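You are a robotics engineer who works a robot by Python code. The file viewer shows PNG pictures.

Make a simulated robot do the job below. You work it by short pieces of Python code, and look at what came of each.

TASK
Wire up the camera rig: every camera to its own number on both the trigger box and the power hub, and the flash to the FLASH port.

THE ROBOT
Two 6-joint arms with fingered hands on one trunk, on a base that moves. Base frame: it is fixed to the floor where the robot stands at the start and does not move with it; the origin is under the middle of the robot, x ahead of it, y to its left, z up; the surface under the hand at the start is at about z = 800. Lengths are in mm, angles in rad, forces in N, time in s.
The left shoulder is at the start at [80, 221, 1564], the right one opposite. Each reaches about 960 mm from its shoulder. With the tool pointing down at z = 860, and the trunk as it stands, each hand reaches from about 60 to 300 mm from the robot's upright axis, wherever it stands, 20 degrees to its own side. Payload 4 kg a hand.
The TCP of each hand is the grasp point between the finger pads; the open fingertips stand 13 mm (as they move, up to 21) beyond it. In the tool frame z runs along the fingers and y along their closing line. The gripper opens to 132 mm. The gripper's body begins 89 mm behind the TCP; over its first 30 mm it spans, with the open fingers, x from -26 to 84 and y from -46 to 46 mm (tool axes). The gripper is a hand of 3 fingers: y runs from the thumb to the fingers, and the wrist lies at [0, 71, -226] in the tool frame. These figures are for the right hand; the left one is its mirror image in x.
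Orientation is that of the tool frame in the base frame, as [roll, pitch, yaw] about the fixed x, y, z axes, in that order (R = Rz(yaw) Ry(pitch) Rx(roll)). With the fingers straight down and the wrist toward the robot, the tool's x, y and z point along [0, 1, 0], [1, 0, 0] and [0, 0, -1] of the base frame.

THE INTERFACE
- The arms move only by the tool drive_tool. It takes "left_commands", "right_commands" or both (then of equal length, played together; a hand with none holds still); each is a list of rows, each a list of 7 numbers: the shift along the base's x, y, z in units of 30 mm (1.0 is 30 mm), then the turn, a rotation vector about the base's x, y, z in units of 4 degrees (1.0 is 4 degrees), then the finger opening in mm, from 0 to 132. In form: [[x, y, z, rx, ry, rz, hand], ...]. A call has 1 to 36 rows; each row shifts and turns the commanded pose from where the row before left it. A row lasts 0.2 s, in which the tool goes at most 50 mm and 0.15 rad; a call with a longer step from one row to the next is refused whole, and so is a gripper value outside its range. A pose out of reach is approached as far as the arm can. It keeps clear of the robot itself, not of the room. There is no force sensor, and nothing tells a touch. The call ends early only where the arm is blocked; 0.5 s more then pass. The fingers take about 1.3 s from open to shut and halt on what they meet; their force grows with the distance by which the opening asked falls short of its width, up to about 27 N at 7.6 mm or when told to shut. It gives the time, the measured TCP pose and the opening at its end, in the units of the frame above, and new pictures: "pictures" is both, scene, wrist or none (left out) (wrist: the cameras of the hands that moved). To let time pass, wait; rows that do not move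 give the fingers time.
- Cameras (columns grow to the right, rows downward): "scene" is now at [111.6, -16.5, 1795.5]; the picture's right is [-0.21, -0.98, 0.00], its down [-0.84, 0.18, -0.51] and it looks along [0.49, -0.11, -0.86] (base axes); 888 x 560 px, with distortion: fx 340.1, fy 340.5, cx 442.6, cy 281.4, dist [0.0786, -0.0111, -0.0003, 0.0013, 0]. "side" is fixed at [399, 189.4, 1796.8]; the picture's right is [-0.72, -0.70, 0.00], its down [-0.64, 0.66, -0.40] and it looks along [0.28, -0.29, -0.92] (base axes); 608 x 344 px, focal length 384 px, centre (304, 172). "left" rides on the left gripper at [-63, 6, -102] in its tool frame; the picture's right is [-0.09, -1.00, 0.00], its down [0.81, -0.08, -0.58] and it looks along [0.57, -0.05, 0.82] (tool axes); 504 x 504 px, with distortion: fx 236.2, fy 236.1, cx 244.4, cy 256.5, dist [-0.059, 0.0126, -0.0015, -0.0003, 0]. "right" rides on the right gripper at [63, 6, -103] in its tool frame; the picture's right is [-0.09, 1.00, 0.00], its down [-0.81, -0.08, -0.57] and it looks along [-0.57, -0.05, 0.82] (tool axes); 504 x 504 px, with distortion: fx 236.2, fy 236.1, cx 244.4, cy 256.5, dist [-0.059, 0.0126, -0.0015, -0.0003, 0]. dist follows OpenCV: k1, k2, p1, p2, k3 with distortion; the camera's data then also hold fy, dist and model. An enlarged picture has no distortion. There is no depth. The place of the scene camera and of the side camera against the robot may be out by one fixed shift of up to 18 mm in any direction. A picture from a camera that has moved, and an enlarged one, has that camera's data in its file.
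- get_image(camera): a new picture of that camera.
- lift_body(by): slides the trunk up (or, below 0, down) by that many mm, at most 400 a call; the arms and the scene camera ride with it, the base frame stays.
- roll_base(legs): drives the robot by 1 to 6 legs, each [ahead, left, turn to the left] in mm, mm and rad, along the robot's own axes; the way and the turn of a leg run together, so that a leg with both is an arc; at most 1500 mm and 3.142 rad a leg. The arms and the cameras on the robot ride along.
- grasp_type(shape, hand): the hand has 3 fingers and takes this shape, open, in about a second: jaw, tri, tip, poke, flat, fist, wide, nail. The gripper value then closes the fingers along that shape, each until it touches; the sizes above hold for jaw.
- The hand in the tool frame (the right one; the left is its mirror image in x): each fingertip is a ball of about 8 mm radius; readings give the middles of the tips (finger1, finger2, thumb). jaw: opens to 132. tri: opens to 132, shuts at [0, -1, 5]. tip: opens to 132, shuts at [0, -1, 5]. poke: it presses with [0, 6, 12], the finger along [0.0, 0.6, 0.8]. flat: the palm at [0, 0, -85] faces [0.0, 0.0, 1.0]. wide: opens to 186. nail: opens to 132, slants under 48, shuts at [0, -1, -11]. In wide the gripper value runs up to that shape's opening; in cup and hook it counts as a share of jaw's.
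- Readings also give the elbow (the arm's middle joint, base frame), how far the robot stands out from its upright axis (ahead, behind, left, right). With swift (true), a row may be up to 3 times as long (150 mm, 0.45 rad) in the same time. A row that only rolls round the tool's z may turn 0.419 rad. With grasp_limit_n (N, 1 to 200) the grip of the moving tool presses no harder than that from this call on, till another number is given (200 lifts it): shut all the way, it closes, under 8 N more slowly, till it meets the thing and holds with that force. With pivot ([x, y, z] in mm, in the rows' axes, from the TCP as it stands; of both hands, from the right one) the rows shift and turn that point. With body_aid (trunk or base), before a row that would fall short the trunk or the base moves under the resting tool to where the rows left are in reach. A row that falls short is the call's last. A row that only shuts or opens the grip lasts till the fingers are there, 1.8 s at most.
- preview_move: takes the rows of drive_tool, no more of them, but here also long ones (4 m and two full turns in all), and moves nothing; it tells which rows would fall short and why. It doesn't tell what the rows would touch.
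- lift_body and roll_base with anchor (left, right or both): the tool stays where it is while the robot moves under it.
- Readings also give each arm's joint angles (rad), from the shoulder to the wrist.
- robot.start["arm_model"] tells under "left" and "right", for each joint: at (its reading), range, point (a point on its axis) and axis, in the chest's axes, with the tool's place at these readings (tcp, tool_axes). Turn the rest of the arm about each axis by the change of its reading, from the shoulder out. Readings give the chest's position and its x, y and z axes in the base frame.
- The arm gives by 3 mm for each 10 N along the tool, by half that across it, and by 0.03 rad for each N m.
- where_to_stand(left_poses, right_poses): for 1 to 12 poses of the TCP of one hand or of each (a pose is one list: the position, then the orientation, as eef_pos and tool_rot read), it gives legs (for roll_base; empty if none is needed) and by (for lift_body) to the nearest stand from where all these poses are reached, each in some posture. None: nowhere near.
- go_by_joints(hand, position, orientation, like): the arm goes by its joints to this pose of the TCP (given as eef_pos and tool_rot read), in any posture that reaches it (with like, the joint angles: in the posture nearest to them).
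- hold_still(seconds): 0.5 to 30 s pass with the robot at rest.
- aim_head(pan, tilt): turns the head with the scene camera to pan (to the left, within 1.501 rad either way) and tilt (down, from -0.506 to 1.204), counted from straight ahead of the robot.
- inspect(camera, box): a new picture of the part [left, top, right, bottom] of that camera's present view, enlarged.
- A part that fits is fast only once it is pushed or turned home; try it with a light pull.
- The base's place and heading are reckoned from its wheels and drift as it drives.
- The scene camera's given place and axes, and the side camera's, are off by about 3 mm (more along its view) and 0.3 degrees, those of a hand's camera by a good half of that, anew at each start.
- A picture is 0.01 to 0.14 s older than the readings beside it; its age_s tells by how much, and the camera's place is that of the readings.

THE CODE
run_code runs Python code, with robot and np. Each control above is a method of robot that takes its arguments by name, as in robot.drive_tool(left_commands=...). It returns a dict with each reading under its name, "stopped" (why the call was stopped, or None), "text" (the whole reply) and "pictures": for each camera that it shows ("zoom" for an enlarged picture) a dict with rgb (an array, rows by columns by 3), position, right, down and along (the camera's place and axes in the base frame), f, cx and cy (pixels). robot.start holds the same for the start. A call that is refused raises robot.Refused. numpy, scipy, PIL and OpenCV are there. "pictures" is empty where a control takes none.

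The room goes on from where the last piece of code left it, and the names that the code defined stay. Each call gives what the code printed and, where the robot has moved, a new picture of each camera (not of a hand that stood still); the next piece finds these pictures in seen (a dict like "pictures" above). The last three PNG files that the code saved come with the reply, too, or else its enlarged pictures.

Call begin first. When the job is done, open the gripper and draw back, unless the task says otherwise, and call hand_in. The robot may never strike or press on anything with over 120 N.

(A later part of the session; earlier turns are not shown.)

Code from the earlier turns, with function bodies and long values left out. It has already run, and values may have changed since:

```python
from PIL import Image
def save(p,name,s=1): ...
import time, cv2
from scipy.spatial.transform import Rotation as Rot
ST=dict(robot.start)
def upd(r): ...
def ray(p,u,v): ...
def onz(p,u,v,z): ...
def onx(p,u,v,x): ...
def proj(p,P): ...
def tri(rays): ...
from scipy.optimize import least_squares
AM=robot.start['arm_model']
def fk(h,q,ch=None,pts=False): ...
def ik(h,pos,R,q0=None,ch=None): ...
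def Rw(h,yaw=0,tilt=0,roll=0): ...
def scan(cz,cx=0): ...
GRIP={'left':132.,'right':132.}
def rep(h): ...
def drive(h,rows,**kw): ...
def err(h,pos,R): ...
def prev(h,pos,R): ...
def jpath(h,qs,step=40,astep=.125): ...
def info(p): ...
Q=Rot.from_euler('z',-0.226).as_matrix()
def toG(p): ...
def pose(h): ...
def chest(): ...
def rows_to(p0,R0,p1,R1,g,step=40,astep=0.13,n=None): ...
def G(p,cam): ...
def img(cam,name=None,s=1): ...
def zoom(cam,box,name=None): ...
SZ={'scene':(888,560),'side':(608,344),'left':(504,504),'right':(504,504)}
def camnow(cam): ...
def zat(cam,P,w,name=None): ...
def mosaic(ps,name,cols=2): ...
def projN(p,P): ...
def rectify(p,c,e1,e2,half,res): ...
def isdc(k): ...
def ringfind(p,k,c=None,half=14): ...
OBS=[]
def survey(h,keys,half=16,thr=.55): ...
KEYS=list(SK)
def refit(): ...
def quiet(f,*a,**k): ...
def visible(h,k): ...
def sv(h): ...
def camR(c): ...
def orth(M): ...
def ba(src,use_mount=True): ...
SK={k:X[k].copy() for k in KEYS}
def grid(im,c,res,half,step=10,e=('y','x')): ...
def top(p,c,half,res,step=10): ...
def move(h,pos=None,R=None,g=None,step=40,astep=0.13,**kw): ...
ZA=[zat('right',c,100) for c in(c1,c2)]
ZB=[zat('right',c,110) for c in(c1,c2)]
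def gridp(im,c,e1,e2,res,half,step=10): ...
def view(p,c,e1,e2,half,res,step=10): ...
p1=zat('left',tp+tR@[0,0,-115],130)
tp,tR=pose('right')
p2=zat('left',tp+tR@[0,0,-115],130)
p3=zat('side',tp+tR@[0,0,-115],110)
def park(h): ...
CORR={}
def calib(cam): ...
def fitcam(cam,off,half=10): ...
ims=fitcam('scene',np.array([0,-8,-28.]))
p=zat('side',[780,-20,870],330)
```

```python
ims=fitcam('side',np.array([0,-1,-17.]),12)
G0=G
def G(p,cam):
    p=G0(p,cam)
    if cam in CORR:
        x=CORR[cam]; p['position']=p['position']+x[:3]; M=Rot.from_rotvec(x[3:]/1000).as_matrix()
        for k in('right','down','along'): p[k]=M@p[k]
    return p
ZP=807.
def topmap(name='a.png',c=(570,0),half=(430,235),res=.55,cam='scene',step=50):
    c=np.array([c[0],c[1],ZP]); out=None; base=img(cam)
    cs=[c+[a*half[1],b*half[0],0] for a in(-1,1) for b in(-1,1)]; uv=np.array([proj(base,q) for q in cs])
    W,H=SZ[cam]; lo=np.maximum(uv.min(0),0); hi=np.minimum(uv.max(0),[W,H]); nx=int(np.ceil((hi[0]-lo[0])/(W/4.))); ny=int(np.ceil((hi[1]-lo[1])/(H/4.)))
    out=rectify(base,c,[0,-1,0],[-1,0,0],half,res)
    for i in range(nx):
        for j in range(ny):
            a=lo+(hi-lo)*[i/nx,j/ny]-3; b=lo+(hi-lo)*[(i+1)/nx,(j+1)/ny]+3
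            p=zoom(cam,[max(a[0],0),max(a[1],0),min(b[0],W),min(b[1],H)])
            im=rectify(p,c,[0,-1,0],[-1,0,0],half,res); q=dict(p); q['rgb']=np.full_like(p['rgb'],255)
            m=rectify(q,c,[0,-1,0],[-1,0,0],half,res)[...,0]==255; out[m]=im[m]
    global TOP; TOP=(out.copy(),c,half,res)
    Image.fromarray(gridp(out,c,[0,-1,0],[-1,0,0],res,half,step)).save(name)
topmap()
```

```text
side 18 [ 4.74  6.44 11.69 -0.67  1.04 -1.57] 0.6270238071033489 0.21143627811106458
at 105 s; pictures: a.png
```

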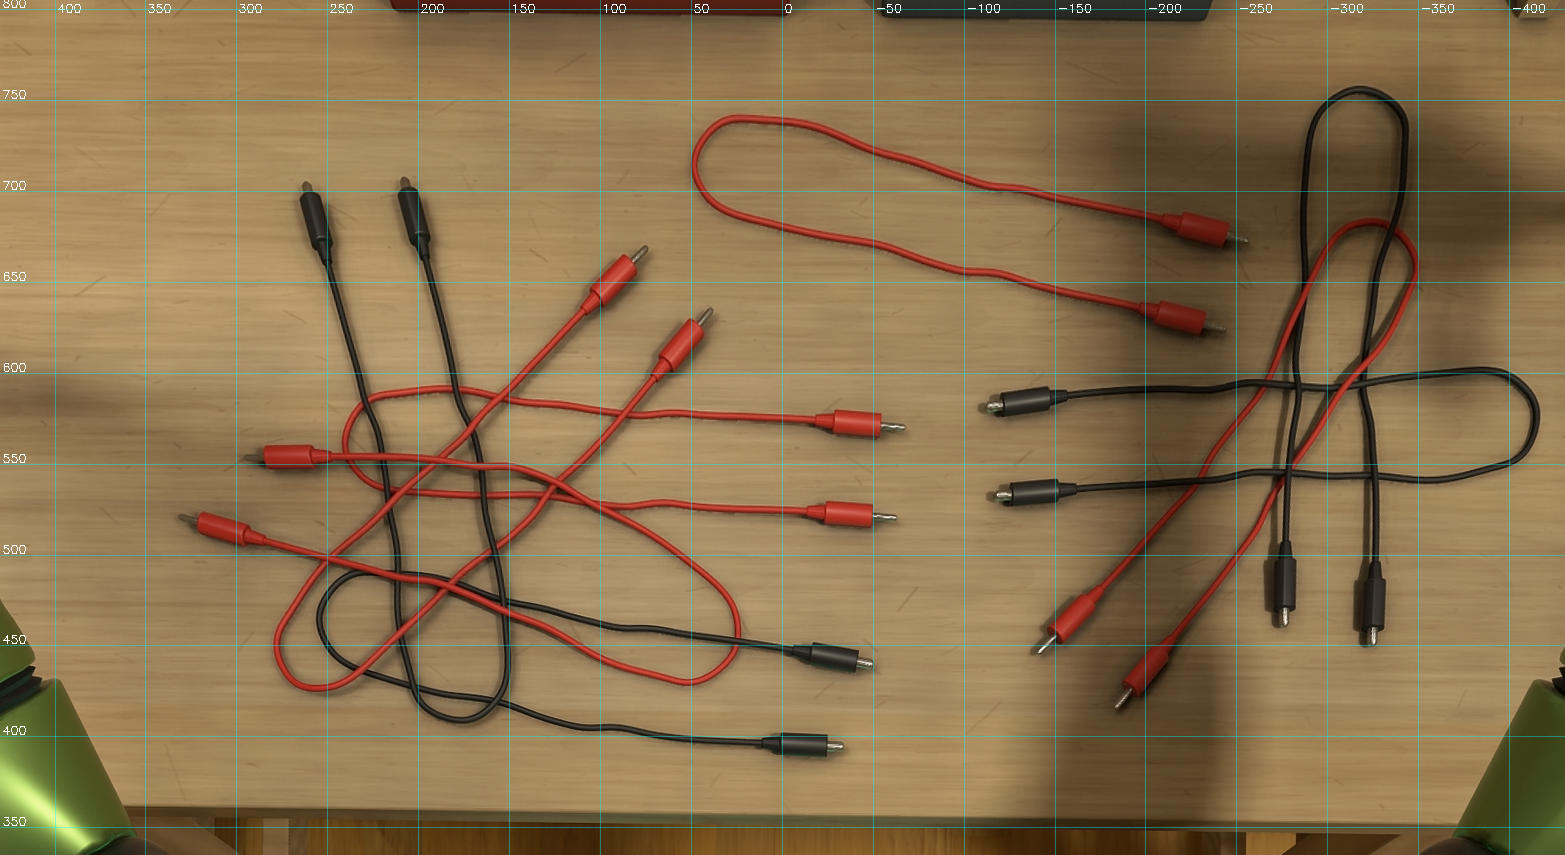

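```python
PL={'RA1':(679,-234,-103),'RA2':(630,-219,-103),'RB1':(466,-158,135),'RB2':(434,-201,143),'RC1':(573,-40,-94),'RC2':(522,-37,-94),'RD1':(651,92,-43),'RD2':(616,54,-40),'RE1':(554,272,90),'RE2':(514,309,72),
'KA1':(686,258,15),'KA2':(688,205,15),'KB1':(443,-29,-100),'KB2':(395,-13,-94),'KC1':(584,-135,98),'KC2':(534,-139,94),'KD1':(482,-276,178),'KD2':(472,-325,177)}
c0,C0=chest(); print(c0)
def margin(h,q):
    rg=np.array(AM[h]['range']); m=np.minimum(q-rg[:,0],rg[:,1]-q); m[2]=9; m[3]=min(m[3],q[3]-.3); return m.min()
def feas(h,P,R,ch,seeds=None):
    best=None
    for q0 in seeds or ([0,.5,0,1,-.7,-1.5,-1.3],[0,.5,0,1,0,-1.2,-2.9],[0,.5,0,1,.7,-1.6,1.5],[0,.5,0,1,0,-1.8,0]):
        q,e=ik(h,np.array(P,float),R,q0,ch)
        m=margin(h,q) if e<1 else -e/100
        if q[5]>0: continue
        if best is None or m>best[0]+1e-3: best=(m,q)
    return best or (-9,None)
CZ=(1300,1376,1450,1520,1585)
for k,(x,y,a) in PL.items():
    s=k
    for h in('left','right'):
        s+='  '+h[0]+':'
        for cz in CZ:
            m,q=feas(h,[x,y,812],Rw(h,a,2),(np.array([c0[0],c0[1],cz]),C0)); s+=' %5.2f'%m
        if q is not None: s+=' (q7 %.1f)'%q[6]
    print(s)
for k in KEYS:
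    s=k
    for h in('left','right'):
        s+='  '+h[0]+':'
        for cz in (1220,)+CZ[:3]:
            m,q=feas(h,SK[k]+[-22,0,5],Rw(h,-1,5),(np.array([c0[0],c0[1],cz]),C0),[[0,.5,0,1,-.7,-1.5,-1.3]]); s+=' %5.2f'%m
    print(s)
```

```text
[   4.99   -0.29 1374.3 ]
RA1  l: -0.11 -0.38 -0.71 -1.07 -1.46 (q7 -1.8)  r: -0.07 -0.24 -0.53 -0.86 -1.20 (q7 0.2)
RA2  l:  0.46 -0.01 -0.35 -0.73 -1.12 (q7 -1.8)  r: -0.34 -0.06 -0.20 -0.54 -0.89 (q7 0.2)
RB1  l:  0.13  0.30  0.49 -0.12 -0.50 (q7 1.0)  r:  0.49  0.62  0.74  0.87  0.83 (q7 2.0)
RB2  l:  0.27  0.44  0.54 -0.08 -0.47 (q7 1.1)  r:  0.37  0.56  0.73  0.89  0.90 (q7 1.7)
RC1  l:  0.33  0.39  0.48  0.51 -0.14 (q7 -1.8)  r: -0.54 -0.24 -0.02 -0.36 -0.72 (q7 0.3)
RC2  l:  0.36  0.43  0.52  0.65  0.31 (q7 -2.1)  r: -0.88 -0.57 -0.02 -0.07 -0.44 (q7 0.3)
RD1  l:  0.52  0.69  0.55 -0.07 -0.48 (q7 -1.3)  r: -0.34 -0.57 -0.85 -1.17 -1.50 (q7 -0.2)
RD2  l:  0.41  0.58  0.65  0.10 -0.38 (q7 -1.2)  r: -0.03 -0.21 -0.50 -0.83 -1.17 (q7 -0.2)
RE1  l: -0.88 -0.60 -0.10 -0.07 -0.44 (q7 -0.0)  r:  0.56  0.14 -0.29 -0.66 -1.05 (q7 -1.5)
RE2  l: -1.19 -0.77 -0.18  0.19 -0.19 (q7 -0.3)  r:  0.32 -0.14 -0.46 -0.81 -1.19 (q7 -1.2)
KA1  l:  0.19  0.33 -0.19 -0.53 -0.90 (q7 -0.9)  r: -0.94 -1.17 -1.45 -1.76 -2.09 (q7 -0.8)
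KA2  l:  0.15  0.24 -0.23 -0.58 -0.94 (q7 -0.8)  r: -0.69 -0.92 -1.21 -1.52 -1.86 (q7 -0.8)
KB1  l:  0.32  0.39  0.47  0.58  0.72 (q7 -2.3)  r: -1.28 -0.78 -0.23  0.14 -0.03 (q7 0.4)
KB2  l:  0.46  0.56  0.66  0.79  0.87 (q7 -2.0)  r: -1.31 -0.84 -0.32  0.09  0.36 (q7 0.5)
KC1  l: -0.03 -0.28 -0.57 -0.89 -1.24 (q7 0.5)  r: -0.25 -0.22 -0.18 -0.15 -0.08 (q7 3.0)
KC2  l: -0.20 -0.02 -0.32 -0.65 -1.00 (q7 0.5)  r: -0.05 -0.02  0.00  0.02  0.06 (q7 -2.9)
KD1  l:  0.69  0.56 -0.02 -0.39 -0.79 (q7 1.5)  r: -0.18  0.09  0.26  0.44  0.45 (q7 1.1)
KD2  l:  0.61  0.26 -0.24 -0.61 -1.00 (q7 1.6)  r: -0.34  0.03  0.20  0.38  0.41 (q7 1.0)
Fs  l:  0.35  0.34 -0.02 -0.24  r: -1.90 -1.98 -2.11 -2.28
c2s  l:  0.20  0.33  0.07 -0.20  r: -1.11 -1.19 -1.33 -1.51
c2d  l:  0.17  0.31 -0.02 -0.23  r: -0.90 -0.98 -1.12 -1.31
c4s  l:  0.00 -0.08 -0.23 -0.44  r: -0.37 -0.46 -0.60 -0.80
c4d  l: -0.11 -0.20 -0.34 -0.55  r: -0.22 -0.31 -0.45 -0.65
c1s  l: -0.54 -0.62 -0.76 -0.95  r:  0.14  0.14 -0.11 -0.32
c1d  l: -0.71 -0.80 -0.93 -1.12  r:  0.13  0.27 -0.03 -0.24
c3s  l: -1.30 -1.38 -1.52 -1.70  r:  0.20  0.32  0.26 -0.13
c3d  l: -1.53 -1.61 -1.74 -1.92  r:  0.24  0.37  0.25 -0.13
tF  l:  0.28 -0.09 -0.33 -0.62  r: -1.03 -1.19 -1.40 -1.67
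t1  l:  0.17 -0.14 -0.38 -0.67  r: -0.85 -1.02 -1.23 -1.50
t2  l: -0.02 -0.20 -0.44 -0.72  r: -0.68 -0.85 -1.07 -1.34
t3  l: -0.10 -0.28 -0.52 -0.80  r: -0.52 -0.70 -0.92 -1.19
t4  l: -0.21 -0.38 -0.61 -0.90  r: -0.38 -0.56 -0.78 -1.06
p1  l: -0.55 -0.72 -0.95 -1.22  r: -0.06 -0.24 -0.48 -0.76
p2  l: -0.71 -0.87 -1.09 -1.36  r:  0.10 -0.16 -0.39 -0.68
p3  l: -0.87 -1.03 -1.25 -1.51  r:  0.28 -0.09 -0.32 -0.61
p4  l: -1.05 -1.21 -1.43 -1.69  r:  0.33 -0.04 -0.28 -0.57
at 105 s; pictures: none, as the robot has not moved
```

```python
def toolcam(p):
    """wrist picture with the camera expressed in its own tool frame (nominal mount)"""
    h=p['cam']; q=dict(p); M=NOM[h]
    for k in('position','right','down','along'): q[k]=M[k]
    return q
NOM={}
for h in('left','right'):
    cs=[o['cam'] for o in OBS if o['h']==h]; seen_=set(); L=[]
    for o in OBS:
        if o['h']==h and o['view'] not in seen_: seen_.add(o['view']); L.append(o['cam'])
    Rm=orth(np.mean([c['tR'].T@camR(c) for c in L],0)); pm=np.mean([c['tR'].T@(c['position']-c['tp']) for c in L],0)
    NOM[h]=dict(position=pm,right=Rm[:,0],down=Rm[:,1],along=Rm[:,2]); print(h,pm,Rm.round(4).tolist())
move('right',g=11)
p=toolcam(zoom('right',[60,140,460,400]))
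ims=[]
for x in(12,0):
    im=view(p,[x,0,-15],[0,-1,0],[0,0,1],(75,40),.16,10)
    for y in(40,0,-40): cv2.circle(im,(int((75-y)/.16),int((5+15+40)/.16)),int(5.7/.16),(255,0,0),1)
    ims.append(im)
mosaic(ims,'a.png',1); print(ST['right_fingertips'])
```

```text
left [ -62.14    6.74 -102.77] [[0.0927, -0.8142, 0.5731], [0.9957, 0.076, -0.053], [-0.0004, 0.5756, 0.8177]]
right [  63.2     5.1  -102.84] [[0.0927, 0.8148, -0.5722], [-0.9957, 0.0758, -0.0534], [-0.0001, 0.5747, 0.8183]]
[[12.2, 13.9, 4.9], [-10.7, 13.8, 5.5], [0.0, -15.0, 3.5]]
at 105 s; pictures: scene, side, a.png
```

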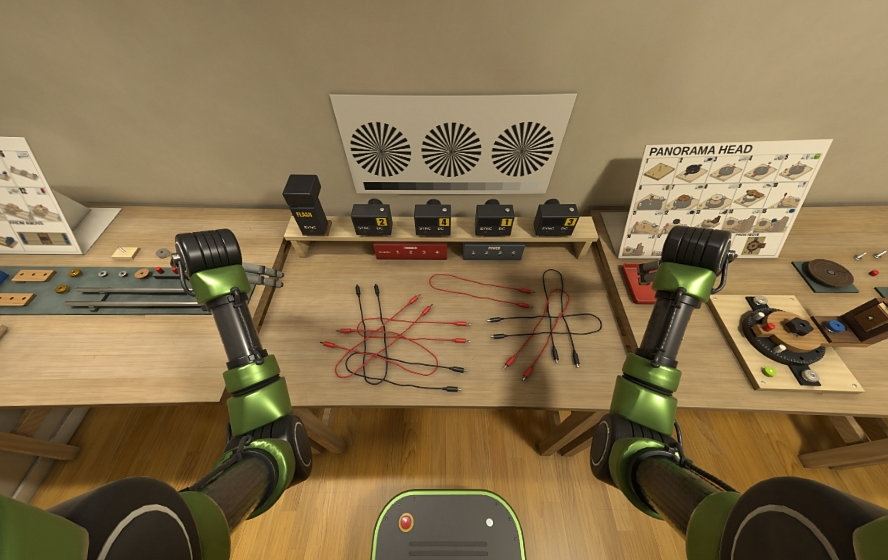

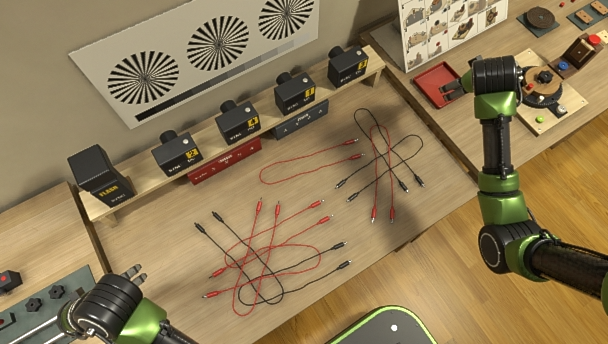

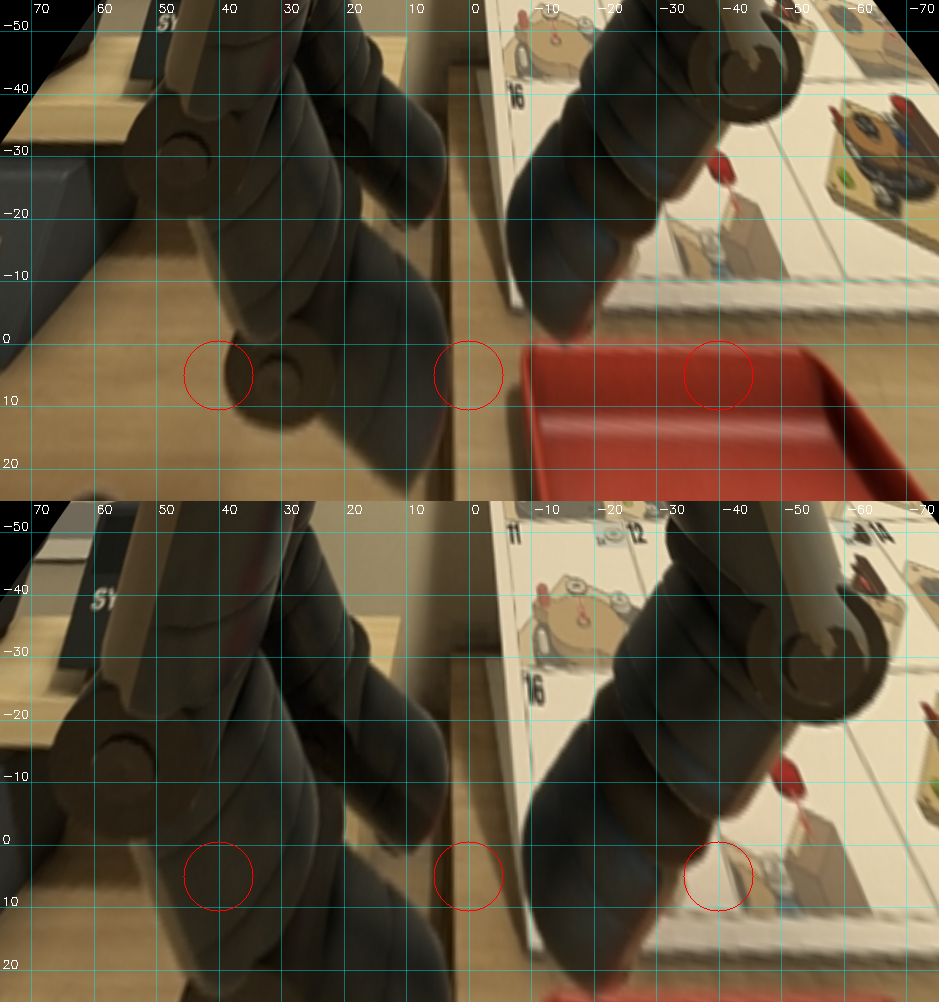

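```python
def viewpose(c,h):
    """tool pose averaged from the TCP reading and the camera's data"""
    Rn=camR(NOM[h]); R1=orth(camR(c))@Rn.T; Rt=orth(R1+c['tR'])
    return (c['tp']+c['position']-R1@NOM[h]['position'])/2,Rt
views=sorted(set(o['view'] for o in OBS)); pre=[]
for o in OBS:
    c=o['cam']; Rc=orth(camR(c)); d=Rc.T@(o['P']-c['position']); d/=d[2]; tp,tR=viewpose(c,o['h'])
    pre.append((o['h'],KEYS.index(o['k']),views.index(o['view']),tp,tR,d))
nk=len(KEYS); isbox=np.array([k[0] in 'tp' for k in KEYS])
def socks(x): 
    y=x[:nk]; return np.c_[x[nk]+x[nk+1]*y/1000+np.where(isbox,x[nk+4],0),y,np.where(isbox,x[nk+2],x[nk+3])]
def f(x):
    S_=socks(x); m={'left':x[nk+5:nk+11],'right':x[nk+11:nk+17]}; vv=x[nk+17:].reshape(-1,6); res=[]
    Rm={h:camR(NOM[h])@Rot.from_rotvec(m[h][3:]/1000).as_matrix() for h in m}; Rv=Rot.from_rotvec(vv[:,3:]/1000).as_matrix()
    for h,k,v,tp,tR,d in pre:
        Rt=Rv[v]@tR; c=(Rt@Rm[h]).T@(S_[k]-tp-vv[v,:3]-Rt@(NOM[h]['position']+m[h][:3])); res+=list((c[:2]-d[:2]*c[2])/.12)
    return np.r_[res,(vv/[.45,.45,.45,2,2,2]).ravel(),m['left']/[2,2,2,3,3,3],m['right']/[2,2,2,3,3,3]]
s=least_squares(f,np.r_[[SK[k][1] for k in KEYS],800,16,824,927,0,np.zeros(12+6*len(views))])
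x=s.x; cov=np.linalg.inv(s.jac.T@s.jac); print('rms',np.sqrt((s.fun[:2*len(pre)]**2).mean())*.12,x[nk:nk+17],np.sqrt(np.diag(cov))[nk:nk+17],sep='\n')
print(x[:nk],np.diff(x[:nk])); print(x[nk+17:].reshape(-1,6).std(0))
xBA=x.copy()
```

```text
rms
0.02824069792130363
[798.83  13.99 823.8  926.94  -0.04  -0.83   1.19   0.12   0.1    0.19  -1.37   1.17   1.13  -1.51   0.67  -2.52   0.44]
[0.45 1.17 0.6  0.63 0.18 0.52 0.5  0.63 1.68 1.24 0.93 0.51 0.5  0.64 1.6  1.2  0.92]
[ 377.83  229.67  185.55   59.4    15.37 -110.84 -154.84 -280.9  -324.85  187.58  147.53  107.5    67.43   27.38  -82.77 -122.79 -162.83 -202.86] [-148.16  -44.12 -126.16  -44.03 -126.21  -44.   -126.06  -43.96  512.43  -40.05  -40.03  -40.07  -40.06 -110.15  -40.02  -40.04  -40.03]
[0.22 0.39 0.34 0.88 0.84 0.89]
at 105 s; pictures: none, as the robot has not moved
```

```python
S_=socks(xBA); SK={k:S_[i].copy() for i,k in enumerate(KEYS)}; RIGYAW=-np.degrees(xBA[nk+1]/1000); print(RIGYAW)
CAL={}
for h,m in(('left',xBA[nk+5:nk+11]),('right',xBA[nk+11:nk+17])):
    Rm=camR(NOM[h])@Rot.from_rotvec(m[3:]/1000).as_matrix(); CAL[h]=dict(position=NOM[h]['position']+m[:3],right=Rm[:,0],down=Rm[:,1],along=Rm[:,2]); print(h,CAL[h]['position'])
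def toolcam(p):
    q=dict(p); q.update(CAL[p['cam']]); return q
def sphere_outline(p,c,r):
    d=np.array(c,float)-p['position']; L=np.linalg.norm(d); d/=L; a=np.cross(d,[0,1,0]); a/=np.linalg.norm(a); b=np.cross(d,a); t=np.linspace(0,6.3,60)
    return projN(p,np.array(c)-d*r*r/L+np.sqrt(1-r*r/L/L)*r*(np.outer(np.cos(t),a)+np.outer(np.sin(t),b)))
move('left',g=12); ims=[]
for h in('left','right'):
    p=toolcam(zoom(h,[190,200,330,340])); im=p['rgb'].copy(); print(ST[h+'_fingertips'])
    for c in ST[h+'_fingertips']: cv2.polylines(im,[np.round(sphere_outline(p,c,8)).astype(np.int32)],True,(0,255,0),1)
    ims.append(im)
mosaic(ims,'a.png')
```

```text
-0.8018511999936894
left [ -62.97    7.93 -102.65]
right [  64.37    6.23 -104.35]
[[-11.5, 13.6, 5.1], [12.1, 14.1, 4.0], [0.0, -14.6, 3.9]]
[[12.2, 13.9, 4.9], [-10.7, 13.8, 5.5], [0.0, -15.0, 3.5]]
at 108 s; pictures: scene, left, side, a.png
```

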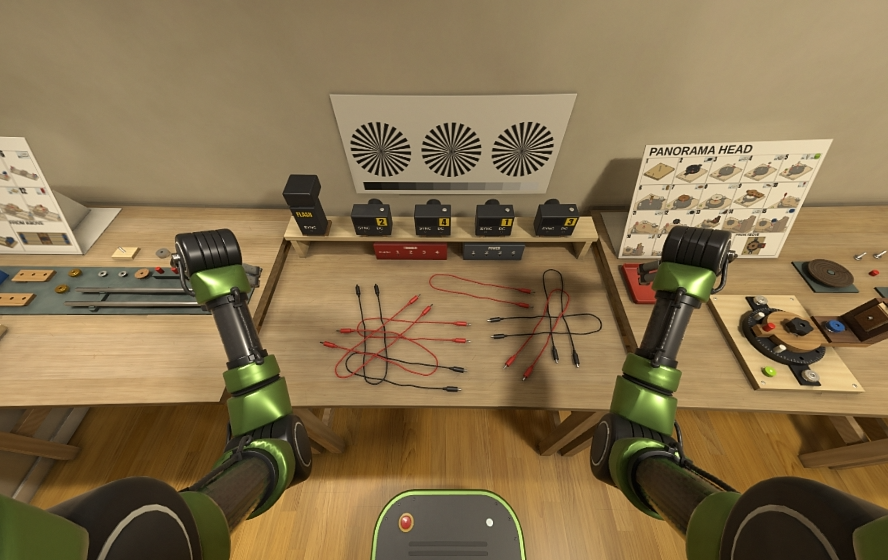

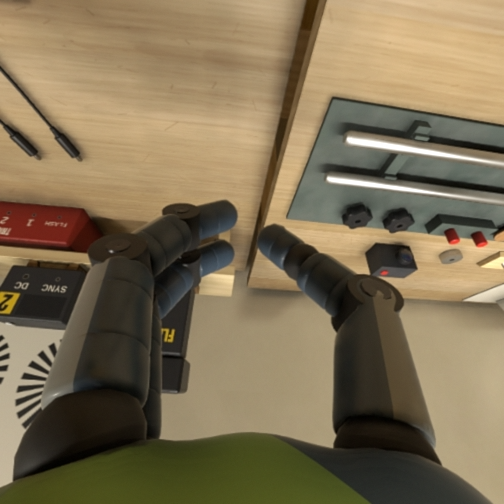

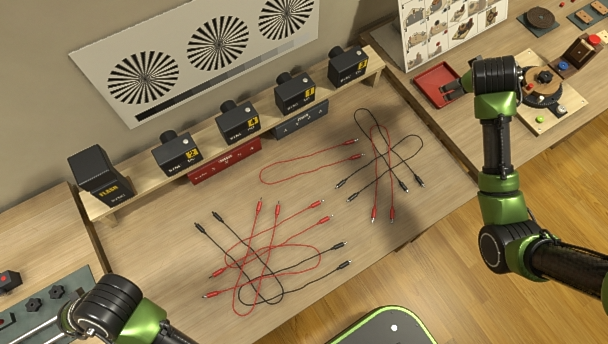

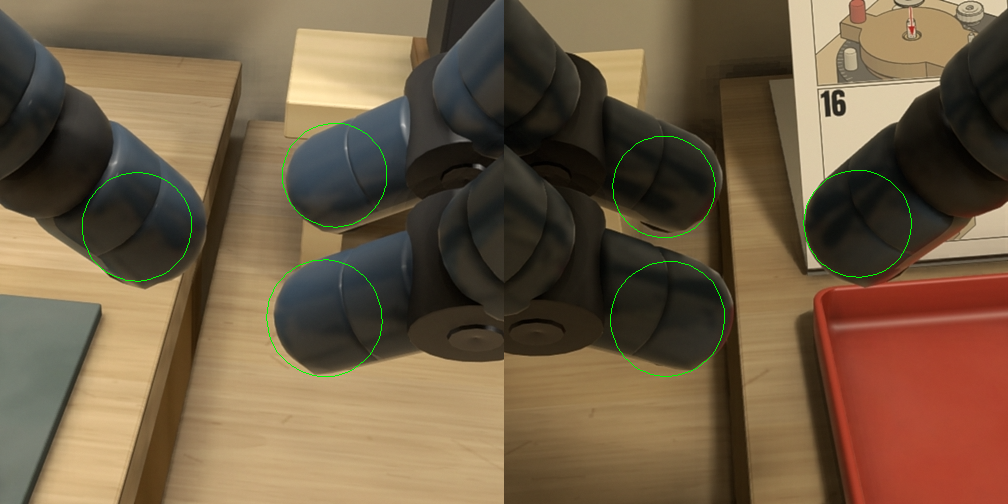

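```python
DRIFT=np.zeros(3)
def G(p,cam):
    p=G0(p,cam)
    if cam in CORR:
        x=CORR[cam]; p['position']=p['position']+x[:3]; M=Rot.from_rotvec(x[3:]/1000).as_matrix()
        for k in('right','down','along'): p[k]=M@p[k]
    if cam in CAL:
        tp,tR=viewpose(p,cam); p['tp'],p['tR']=tp,tR; p['position']=tp+tR@CAL[cam]['position']
        for k in('right','down','along'): p[k]=tR@CAL[cam][k]
    return p
def base():
    x,y,a=ST['robot x, y, heading']; g=toG([x,y,0]); return np.array([g[0],g[1],a-np.arctan2(Q[1,0],Q[0,0])])
def park(h):
    s=1 if h=='left' else -1; b=base(); M=Rot.from_euler('z',b[2]).as_matrix()
    return move(h,np.array([b[0],b[1],0])+M@[530,s*420,max(chest()[0][2]-390,960)],M@Rw(h,0,25))
def stand(dx=None,dy=None,cz=None,**kw):
    b=base()
    if cz is not None and cz>chest()[0][2]+8: upd(robot.lift_body(by=float(cz-chest()[0][2]),**kw))
    d=np.array([0 if dx is None else dx-b[0],0 if dy is None else dy-b[1],0])
    if np.linalg.norm(d)>5:
        d=Rot.from_euler('z',-b[2]).as_matrix()@d
        r=upd(robot.roll_base(legs=[[float(d[0]),float(d[1]),0.]],**kw))
        if r['stopped']: print('BASE STOPPED',r['stopped'])
    if cz is not None and cz<chest()[0][2]-8: upd(robot.lift_body(by=float(cz-chest()[0][2]),**kw))
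    print('base',base(),'chest',chest()[0])
park('left');park('right'); stand(100,0,1340)
move('left',[745,147,835],Rw('left',-1,5)); rep('left')
def rel(h,d,rv=(0,0,0),n=1,g=None,hold=0,**kw):
    if g is not None: GRIP[h]=float(g)
    row=list(map(float,np.r_[Q@np.array(d,float)/n/30,Q@np.array(rv,float)/n/4,GRIP[h]]))
    return drive(h,[row]*n+[[0,0,0,0,0,0,GRIP[h]]]*hold,**kw)
def sockin(h,k):
    """socket in the tool frame, from the ring's direction and the known face plane"""
    p=zat(h,SK[k],84); P,s,im=ringfind(p,k,half=8); return p['tR'].T@(P-p['tp']),P,s,p
for d in([0,0,0],[0,0,0],[0,.5,0],[0,.5,0],[0,.5,0],[0,-.5,0],[0,-.5,0],[0,-.5,0],[0,0,.5],[0,0,.5],[0,0,-.5],[0,0,-.5],[5,0,0],[-5,0,0]):
    rel('left',d); p=toolcam(zat('left',SK['t1'],84)); q=dict(p)
    if d==[0,0,0]: T0=pose('left')
    for k in('right','down','along'): q[k]=T0[1]@p[k]
    q['position']=T0[0]+T0[1]@p['position']; P,s,_=ringfind(q,'t1',half=8); print(d,P-SK['t1'],round(s,2),pose('left')[0],ST['time_s'])
Image.fromarray(_).save('a.png')
```

```text
base [103.86   1.72  -0.  ] chest [ 103.76   -0.56 1338.  ]
left pos [745.43 147.38 833.7 ] gap 12.7 q [-0.26  0.51  0.    1.26 -0.72 -1.81 -1.46] t 115.5
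[0, 0, 0] [0.   0.36 0.27] 0.89 [745.63 147.84 834.  ] 116.5
[0, 0, 0] [0.   0.25 0.3 ] 0.89 [745.57 148.13 833.8 ] 116.7
[0, 0.5, 0] [0.   0.21 0.29] 0.9 [745.54 148.23 833.9 ] 117.0
[0, 0.5, 0] [ 0.   -1.15 -0.16] 0.89 [744.47 149.32 833.3 ] 117.5
[0, 0.5, 0] [ 0.   -1.47 -0.19] 0.9 [744.52 149.54 833.3 ] 117.7
[0, -0.5, 0] [ 0.   -1.42 -0.13] 0.9 [744.45 149.42 833.3 ] 118.0
[0, -0.5, 0] [ 0.   -1.39 -0.11] 0.9 [744.45 149.42 833.3 ] 118.3
[0, -0.5, 0] [ 0.   -1.01  0.58] 0.9 [745.18 149.79 833.2 ] 118.8
[0, 0, 0.5] [ 0.   -0.75  0.56] 0.89 [745.23 149.6  833.2 ] 119.1
[0, 0, 0.5] [ 0.   -0.77 -0.79] 0.9 [745.13 149.57 835.3 ] 119.7
[0, 0, -0.5] [ 0.   -0.44 -0.98] 0.89 [745.27 149.4  835.3 ] 120.0
[0, 0, -0.5] [ 0.   -0.46 -0.38] 0.9 [745.2  149.28 834.8 ] 120.6
[5, 0, 0] [ 0.   -0.09 -3.58] 0.8 [748.47 147.98 834.  ] 121.4
[-5, 0, 0] [ 0.   -0.42 -0.86] 0.89 [745.16 148.55 835.3 ] 122.0
at 122 s; pictures: scene, right, left, side, a.png
```

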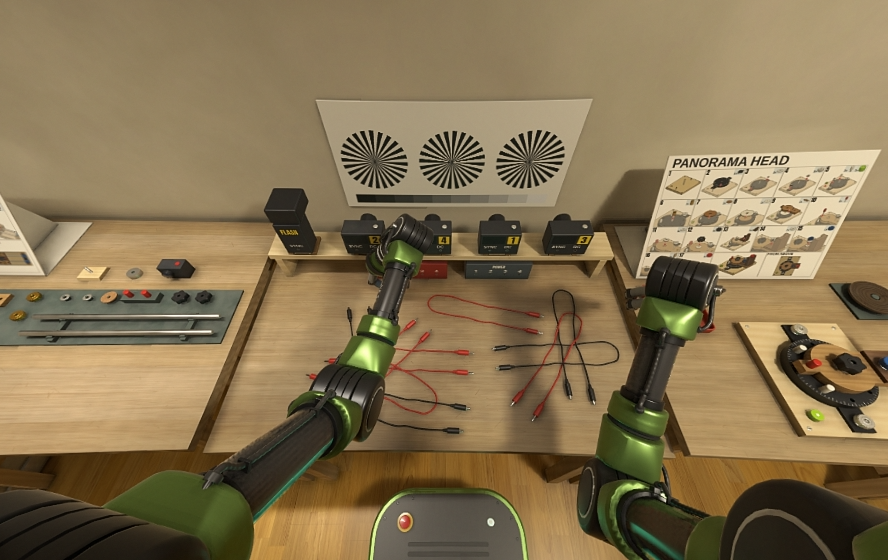

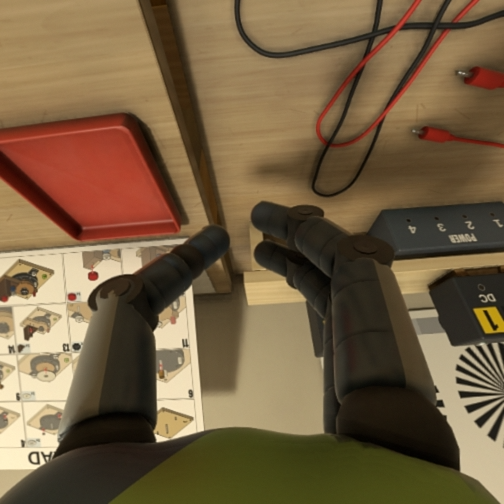

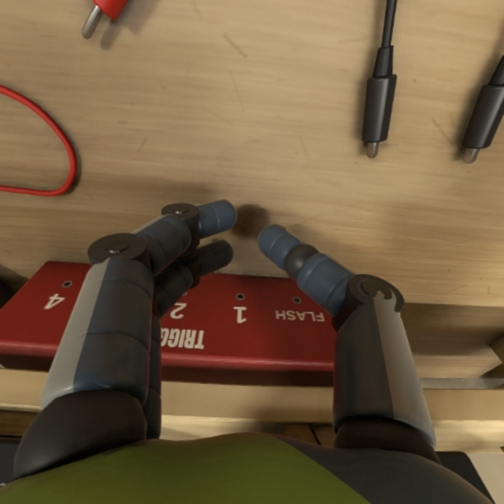

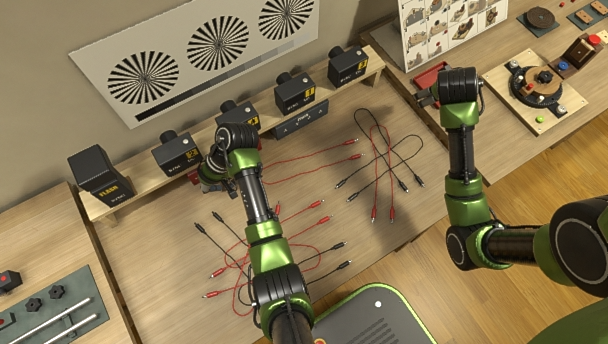

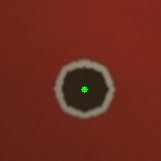

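```python
first=True
for d in([0,0,0],[0,.5,0],[0,.5,0],[0,.5,0],[0,-.5,0],[0,-.5,0],[0,-.5,0],[0,0,.5],[0,0,.5],[0,0,-.5],[0,0,-.5],[5,0,0],[-5,0,0],[0,0,0]):
    rel('left',d,hold=4); p=toolcam(zat('left',SK['t1'],84)); q=dict(p)
    if first: T0=pose('left'); first=False
    for k in('right','down','along'): q[k]=T0[1]@p[k]
    q['position']=T0[0]+T0[1]@p['position']; P,s,_=ringfind(q,'t1',half=10); print(d,P-SK['t1'],round(s,2),pose('left')[0],p['tp'],ST['time_s'])
Image.fromarray(_).save('a.png')
```

```text
[0, 0, 0] [0.   0.07 0.45] 0.89 [745.04 148.63 835.1 ] [745.43 148.87 835.03] 123.0
[0, 0.5, 0] [0.   0.08 0.4 ] 0.89 [745.04 148.63 835.2 ] [745.43 148.86 835.08] 124.1
[0, 0.5, 0] [ 0.   -1.4   2.05] 0.91 [743.26 149.25 833.9 ] [743.87 149.38 833.66] 125.2
[0, 0.5, 0] [ 0.   -1.83  1.82] 0.91 [743.15 149.73 834.2 ] [743.81 149.88 833.91] 126.3
[0, -0.5, 0] [ 0.   -1.16  0.69] 0.89 [745.14 149.99 834.4 ] [744.89 149.75 834.27] 127.4
[0, -0.5, 0] [ 0.   -0.17  1.16] 0.89 [744.83 147.76 834.6 ] [744.92 148.09 834.59] 128.5
[0, -0.5, 0] [ 0.   -0.25  1.19] 0.89 [744.91 147.88 834.5 ] [744.94 148.2  834.54] 129.6
[0, 0, 0.5] [ 0.    0.42 -0.14] 0.89 [743.98 147.46 835.3 ] [744.24 147.51 834.65] 130.7
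[0, 0, 0.5] [ 0.    0.39 -0.05] 0.89 [743.98 147.46 835.2 ] [744.24 147.51 834.6 ] 131.8
[0, 0, -0.5] [ 0.    0.38 -0.04] 0.89 [743.98 147.46 835.2 ] [744.24 147.51 834.6 ] 132.9
[0, 0, -0.5] [ 0.   -0.03  0.8 ] 0.89 [744.28 148.35 833.4 ] [744.33 147.92 834.01] 134.0
[5, 0, 0] [ 0.   -0.29 -3.86] 0.78 [749.26 148.57 834.4 ] [749.28 148.84 834.35] 135.1
[-5, 0, 0] [0.   0.22 0.43] 0.87 [745.38 147.58 833.7 ] [745.58 147.92 833.46] 136.2
[0, 0, 0] [0.   0.18 0.45] 0.87 [745.36 147.68 833.7 ] [745.55 148.02 833.46] 137.3
at 137 s; pictures: scene, side, a.png
```

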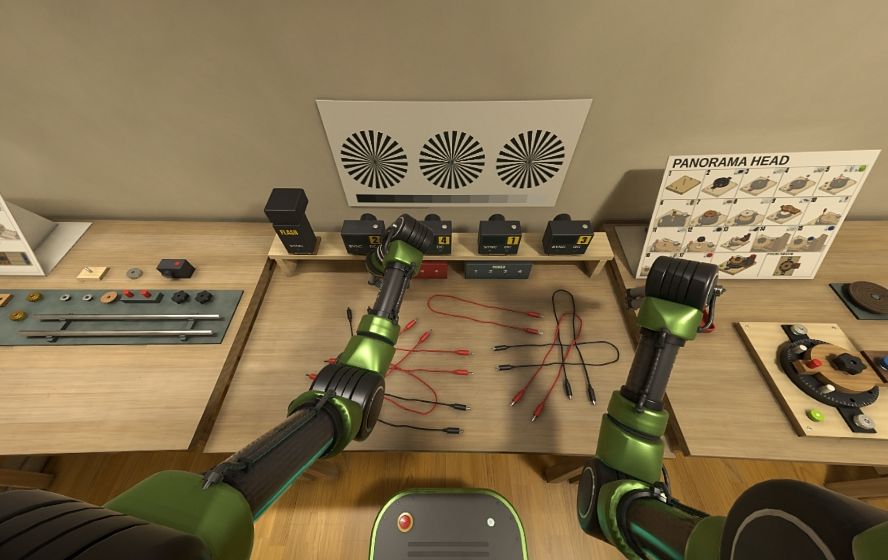

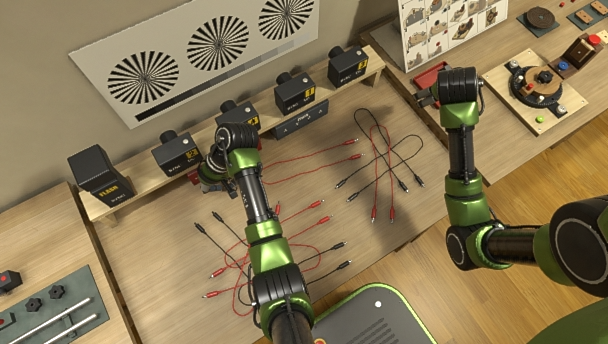

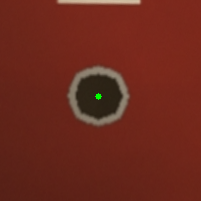

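```python
from scipy.optimize import minimize
from scipy.ndimage import map_coordinates
def recal(p):
    p=dict(p); h=p['cam']; tp,tR=viewpose(p,h); p['tp'],p['tR']=tp,tR; p['position']=tp+tR@CAL[h]['position']
    for k in('right','down','along'): p[k]=tR@CAL[h][k]
    return p
DIM={'R':dict(r=5.5,L=26.,rp=1.75,Lp=14.),'K':dict(r=5.5,L=26.,rp=2.75,Lp=9.5)}
def feat(p,kind):
    im=cv2.GaussianBlur(p['rgb'].astype(np.float32),(0,0),.8); R_,G_,B_=im[...,0],im[...,1],im[...,2]
    if kind=='R': return np.clip(((R_-G_)/(R_+G_+12)-.17)/.25,0,1)
    w=(R_-B_)/(R_+B_+10); return np.clip((.24-w)/.13,0,1)*np.clip((135-G_)/40,0,1)
def dirv(yaw,pitch=0): 
    a,b=np.radians(yaw),np.radians(pitch); return np.array([np.cos(a)*np.cos(b),np.sin(a)*np.cos(b),np.sin(b)])
def outline(p,S,d,kind,off=0,ns=14):
    """points on the body's silhouette (S = shoulder centre, d = pin direction), grown by off mm"""
    D=DIM[kind]; r=D['r']+off; v=p['position']-S; va=v@d; vp=v-va*d; Lp=np.linalg.norm(vp); e1=vp/Lp; e2=np.cross(d,e1); ph=np.arccos(r/Lp)
    s=np.linspace(-D['L']+2.5,-.7,ns); pts=[S+np.outer(s,d)+r*(np.cos(ph)*e1+sg*np.sin(ph)*e2) for sg in(1,-1)]
    th=np.radians([-75,-63,-52,52,63,75]); sg=1 if va<0 else -1
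    pts.append(S+off*d+D['r']*(np.outer(np.cos(th),e1)*sg+np.outer(np.sin(th),e2)))
    return np.vstack(pts)
def samp(F,uv): return map_coordinates(F,[uv[...,1],uv[...,0]],order=1,mode='nearest')
def escore(p,F,S,d,kind,w):
    v=0
    for o in(w,w/2.5): v=v+samp(F,projN(p,outline(p,S,d,kind,-o)))-samp(F,projN(p,outline(p,S,d,kind,o)))
    return (v[:-6].mean()*.6+v[-6:].mean()*.4)/2
def drawplug(p,S,d,kind,col=(0,255,0),im=None):
    im=p['rgb'].copy() if im is None else im; D=DIM[kind]; e1=np.cross(d,[.1,.2,1]); e1/=np.linalg.norm(e1); e2=np.cross(d,e1); t=np.linspace(0,2*np.pi,40); C=np.outer(np.cos(t),e1)+np.outer(np.sin(t),e2)
    for pts in (np.vstack([S+D['r']*C,S-D['L']*d+D['r']*C]),np.vstack([S+D['rp']*C,S+(D['Lp']-D['rp']*.9)*d+D['rp']*C,S+D['Lp']*d+D['rp']*.35*C])):
        hull=cv2.convexHull((projN(p,pts)*16).astype(np.int32)); cv2.polylines(im,[hull],True,col,1,cv2.LINE_AA,4)
    return im
def fit_table(p,S0,yaw0,kind,z=None,rng=6,arng=12):
    F=feat(p,kind); z=ZP if z is None else z; d0=dirv(yaw0); n0=dirv(yaw0+90); S0=np.array([S0[0],S0[1],z])
    def g(x,w): 
        d=dirv(yaw0+x[2]); return -escore(p,F,S0+x[0]*d0+x[1]*n0+13*(d-d0),d,kind,w)
    c=[(a,b,t) for a in np.arange(-rng,rng+.1,2) for b in np.arange(-rng,rng+.1,2) for t in np.arange(-arng,arng+.1,6)]
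    x=np.array(min(c,key=lambda x:g(x,2.2)),float)
    for w,st in((1.5,1.),(.5,.4)):
        r=minimize(g,x,args=(w,),method='Nelder-Mead',options=dict(initial_simplex=np.vstack([x,x+np.diag([st,st,3*st])]),xatol=.02,fatol=1e-4)); x=r.x
    d=dirv(yaw0+x[2]); return S0+x[0]*d0+x[1]*n0+13*(d-d0),yaw0+x[2],-r.fun
ims=[]
for i,(S0,a,kind) in enumerate((((522,-51),-94,'R'),((534,-126),94,'K'))):
    rays=[]
    for Zs in(ZA,ZB):
        p=recal(Zs[i]); S1,a1,sc=fit_table(p,S0,a,kind); print(S1,a1,sc); ims.append(drawplug(p,S1,dirv(a1),kind)); rays.append((p['position'],(S1-p['position'])/np.linalg.norm(S1-p['position'])))
    print(tri(rays))
mosaic(ims,'a.png')
```

```text
[520.96 -48.95 807.  ] -93.93547747438258 0.6712732911109924
[520.29 -48.74 807.  ] -93.89861478570374 0.6636688113212585
(array([520.88, -48.58, 806.03]), [0.05, 0.05])
[ 531.84 -125.41  807.  ] 95.5395037321713 0.308714896440506
[ 532.13 -126.5   807.  ] 94.53053654880225 0.4188915491104126
(array([ 531.73, -125.85,  807.74]), [0.48, 0.48])
at 137 s; pictures: a.png
```

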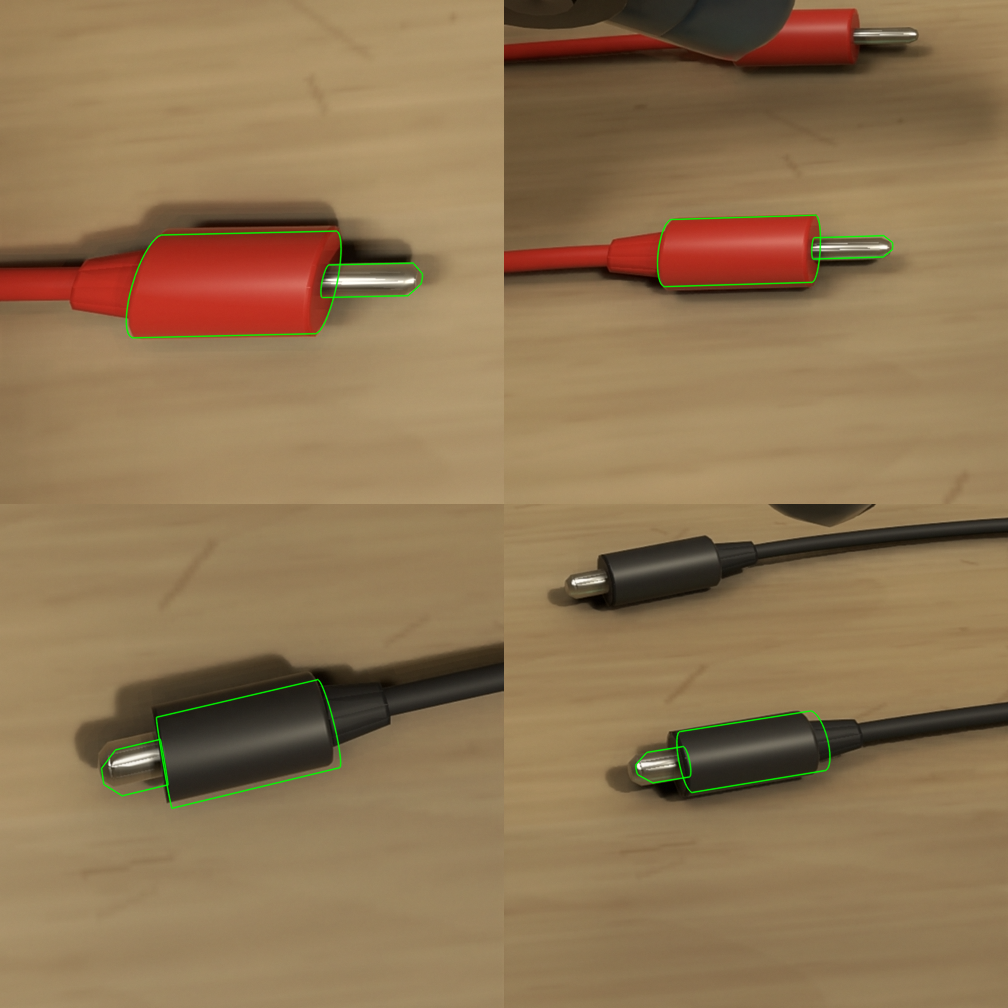

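```python
ZP=806.2; TAB=800.7
def jmove(h,pos,R,seed=None,via=None,g=None):
    if g is not None: GRIP[h]=float(g)
    return move(h,pos,R)
def Rpick(h,yaw,tilt=2): return Rw(h,yaw,tilt,-2 if h=='left' else 2)
def pickpose(h,S,yaw,s=22,tilt=2,z=None):
    R=Rpick(h,yaw,tilt); c=np.array([S[0],S[1],0])-s*dirv(yaw)      # point of the plug's axis between the tips
    P=c-R@[0,-.5,4.5]; P[2]=TAB+13+12*np.sin(np.radians(tilt)) if z is None else z
    return P,R
def ckpath(h,wps,q0=None,ch=None):
    p0,R0=pose(h); q=np.array(ST[h+'_joint angles'] if q0 is None else q0); worst=9
    for p1,R1 in wps:
        rv=Rot.from_matrix(R1@R0.T).as_rotvec()
        for t in np.linspace(0,1,7)[1:]:
            q,e=ik(h,p0+(np.array(p1)-p0)*t,Rot.from_rotvec(rv*t).as_matrix()@R0,q,ch); worst=min(worst,margin(h,q) if e<1 else -e/100)
        p0,R0=np.array(p1,float),R1
    return round(worst,2),q
print(Rpick('left',0)@[0,14,5],Rpick('left',0)@[0,-14,3.8],Rpick('right',0)@[0,14,5],Rpick('right',0)@[0,-14,3.8])
S0=(674.6,-244); P,R=pickpose('left',S0,-103)
w=[([690,147,880],Rw('left',0,10)),(P+[0,0,50],R)]; print(ckpath('left',w+[(P,R)]))
for a,b in w: move('left',a,b,g=30)
rep('left')
p=zat('left',np.r_[S0,ZP]+[0,10,0],110); S1,a1,sc=fit_table(p,S0,-103,'R'); print(S1,a1,sc); Image.fromarray(drawplug(p,S1,dirv(a1),'R')).save('a.png')
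```

```text
[  0.17 -14.17  -4.51] [ 0.13 13.86 -4.28] [ 0.17 14.17 -4.51] [  0.13 -13.86  -4.28]
(np.float64(0.07), array([-0.76,  0.68,  0.  ,  0.92, -0.35, -1.02, -2.5 ]))
left pos [ 677.4  -224.82  863.1 ] gap 30.6 q [-0.77  0.67  0.    1.08 -0.33 -1.18 -2.54] t 141.7
[ 674.94 -241.5   806.2 ] -103.38720025433958 0.6042248010635376
at 142 s; pictures: scene, left, side, a.png
```

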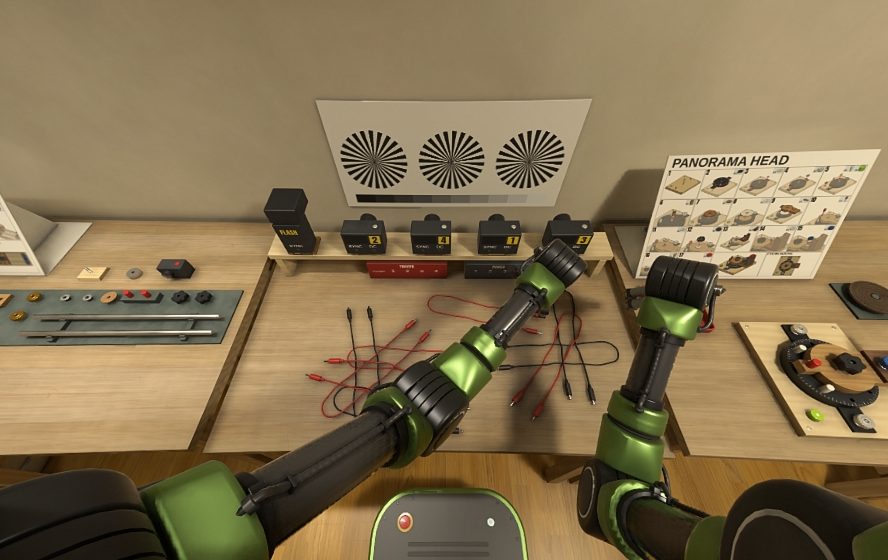

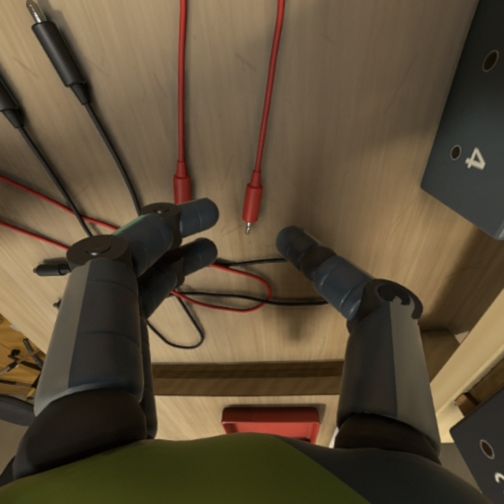

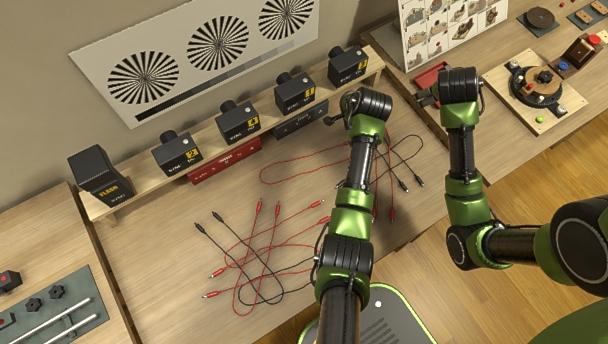

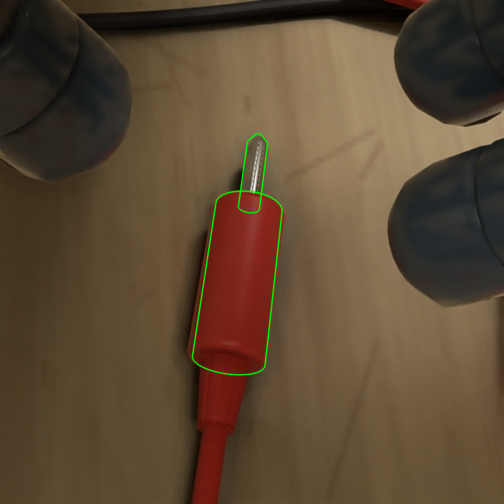

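```python
P,R=pickpose('left',S1,a1); move('left',P+[0,0,8],R,step=15); rel('left',[0,0,0],hold=2)
p=zat('left',S1-10*dirv(a1),110); S1,a1,sc=fit_table(p,S1,a1,'R',rng=2,arng=6); print(S1,a1,sc); ims=[drawplug(p,S1,dirv(a1),'R')]
P,R=pickpose('left',S1,a1); d=P-p['tp']; print(d); rel('left',[d[0],d[1],d[2]+4],hold=3); rep('left')
for i in range(5):
    rel('left',[0,0,-1.5],hold=3); p=zat('left',S1-10*dirv(a1),110); S2,a2,sc=fit_table(p,S1,a1,'R',rng=0,arng=0)
    print(i,P[2]+4-1.5*(i+1),p['tp'],pose('left')[0],p['tR'].T@(S2-p['tp']),ST['left_fingertips'])
ims.append(drawplug(p,S2,dirv(a2),'R')); mosaic(ims,'a.png')
```

```text
[ 674.88 -241.15  806.2 ] -103.3196308699846 0.5941754579544067
[-0.05 -0.4  -8.09]
left pos [ 680.09 -218.66  818.6 ] gap 30.6 q [-0.76  0.66  0.    0.98 -0.34 -1.05 -2.51] t 144.4
0 816.61879396043 [ 679.29 -219.15  816.49] [ 678.18 -218.39  816.6 ] [22.74 -0.73 11.04] [[-12.4, 23.1, 5.3], [12.0, 23.3, 4.7], [-0.1, -24.1, 3.9]]
1 815.11879396043 [ 679.25 -220.19  815.91] [ 678.88 -220.07  816.1 ] [23.21 -0.45 10.47] [[-12.4, 23.1, 5.3], [12.0, 23.3, 4.7], [-0.1, -24.1, 3.9]]
2 813.61879396043 [ 679.46 -220.04  816.1 ] [ 679.05 -219.93  816.3 ] [23.25 -0.27 10.68] [[-12.4, 23.1, 5.3], [12.0, 23.3, 4.7], [-0.1, -24.1, 3.9]]
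3 812.11879396043 [ 680.13 -219.36  815.49] [ 678.83 -218.96  815.4 ] [23.1   0.16 10.1 ] [[-12.4, 23.1, 5.3], [12.0, 23.3, 4.7], [0.0, -22.6, 4.2]]
4 810.61879396043 [ 679.9  -219.3   815.22] [ 678.51 -218.93  815.3 ] [22.93 -0.05  9.79] [[-12.4, 23.1, 5.3], [12.0, 23.3, 4.7], [0.3, -23.5, 4.4]]
at 149 s; pictures: scene, left, side, a.png
```

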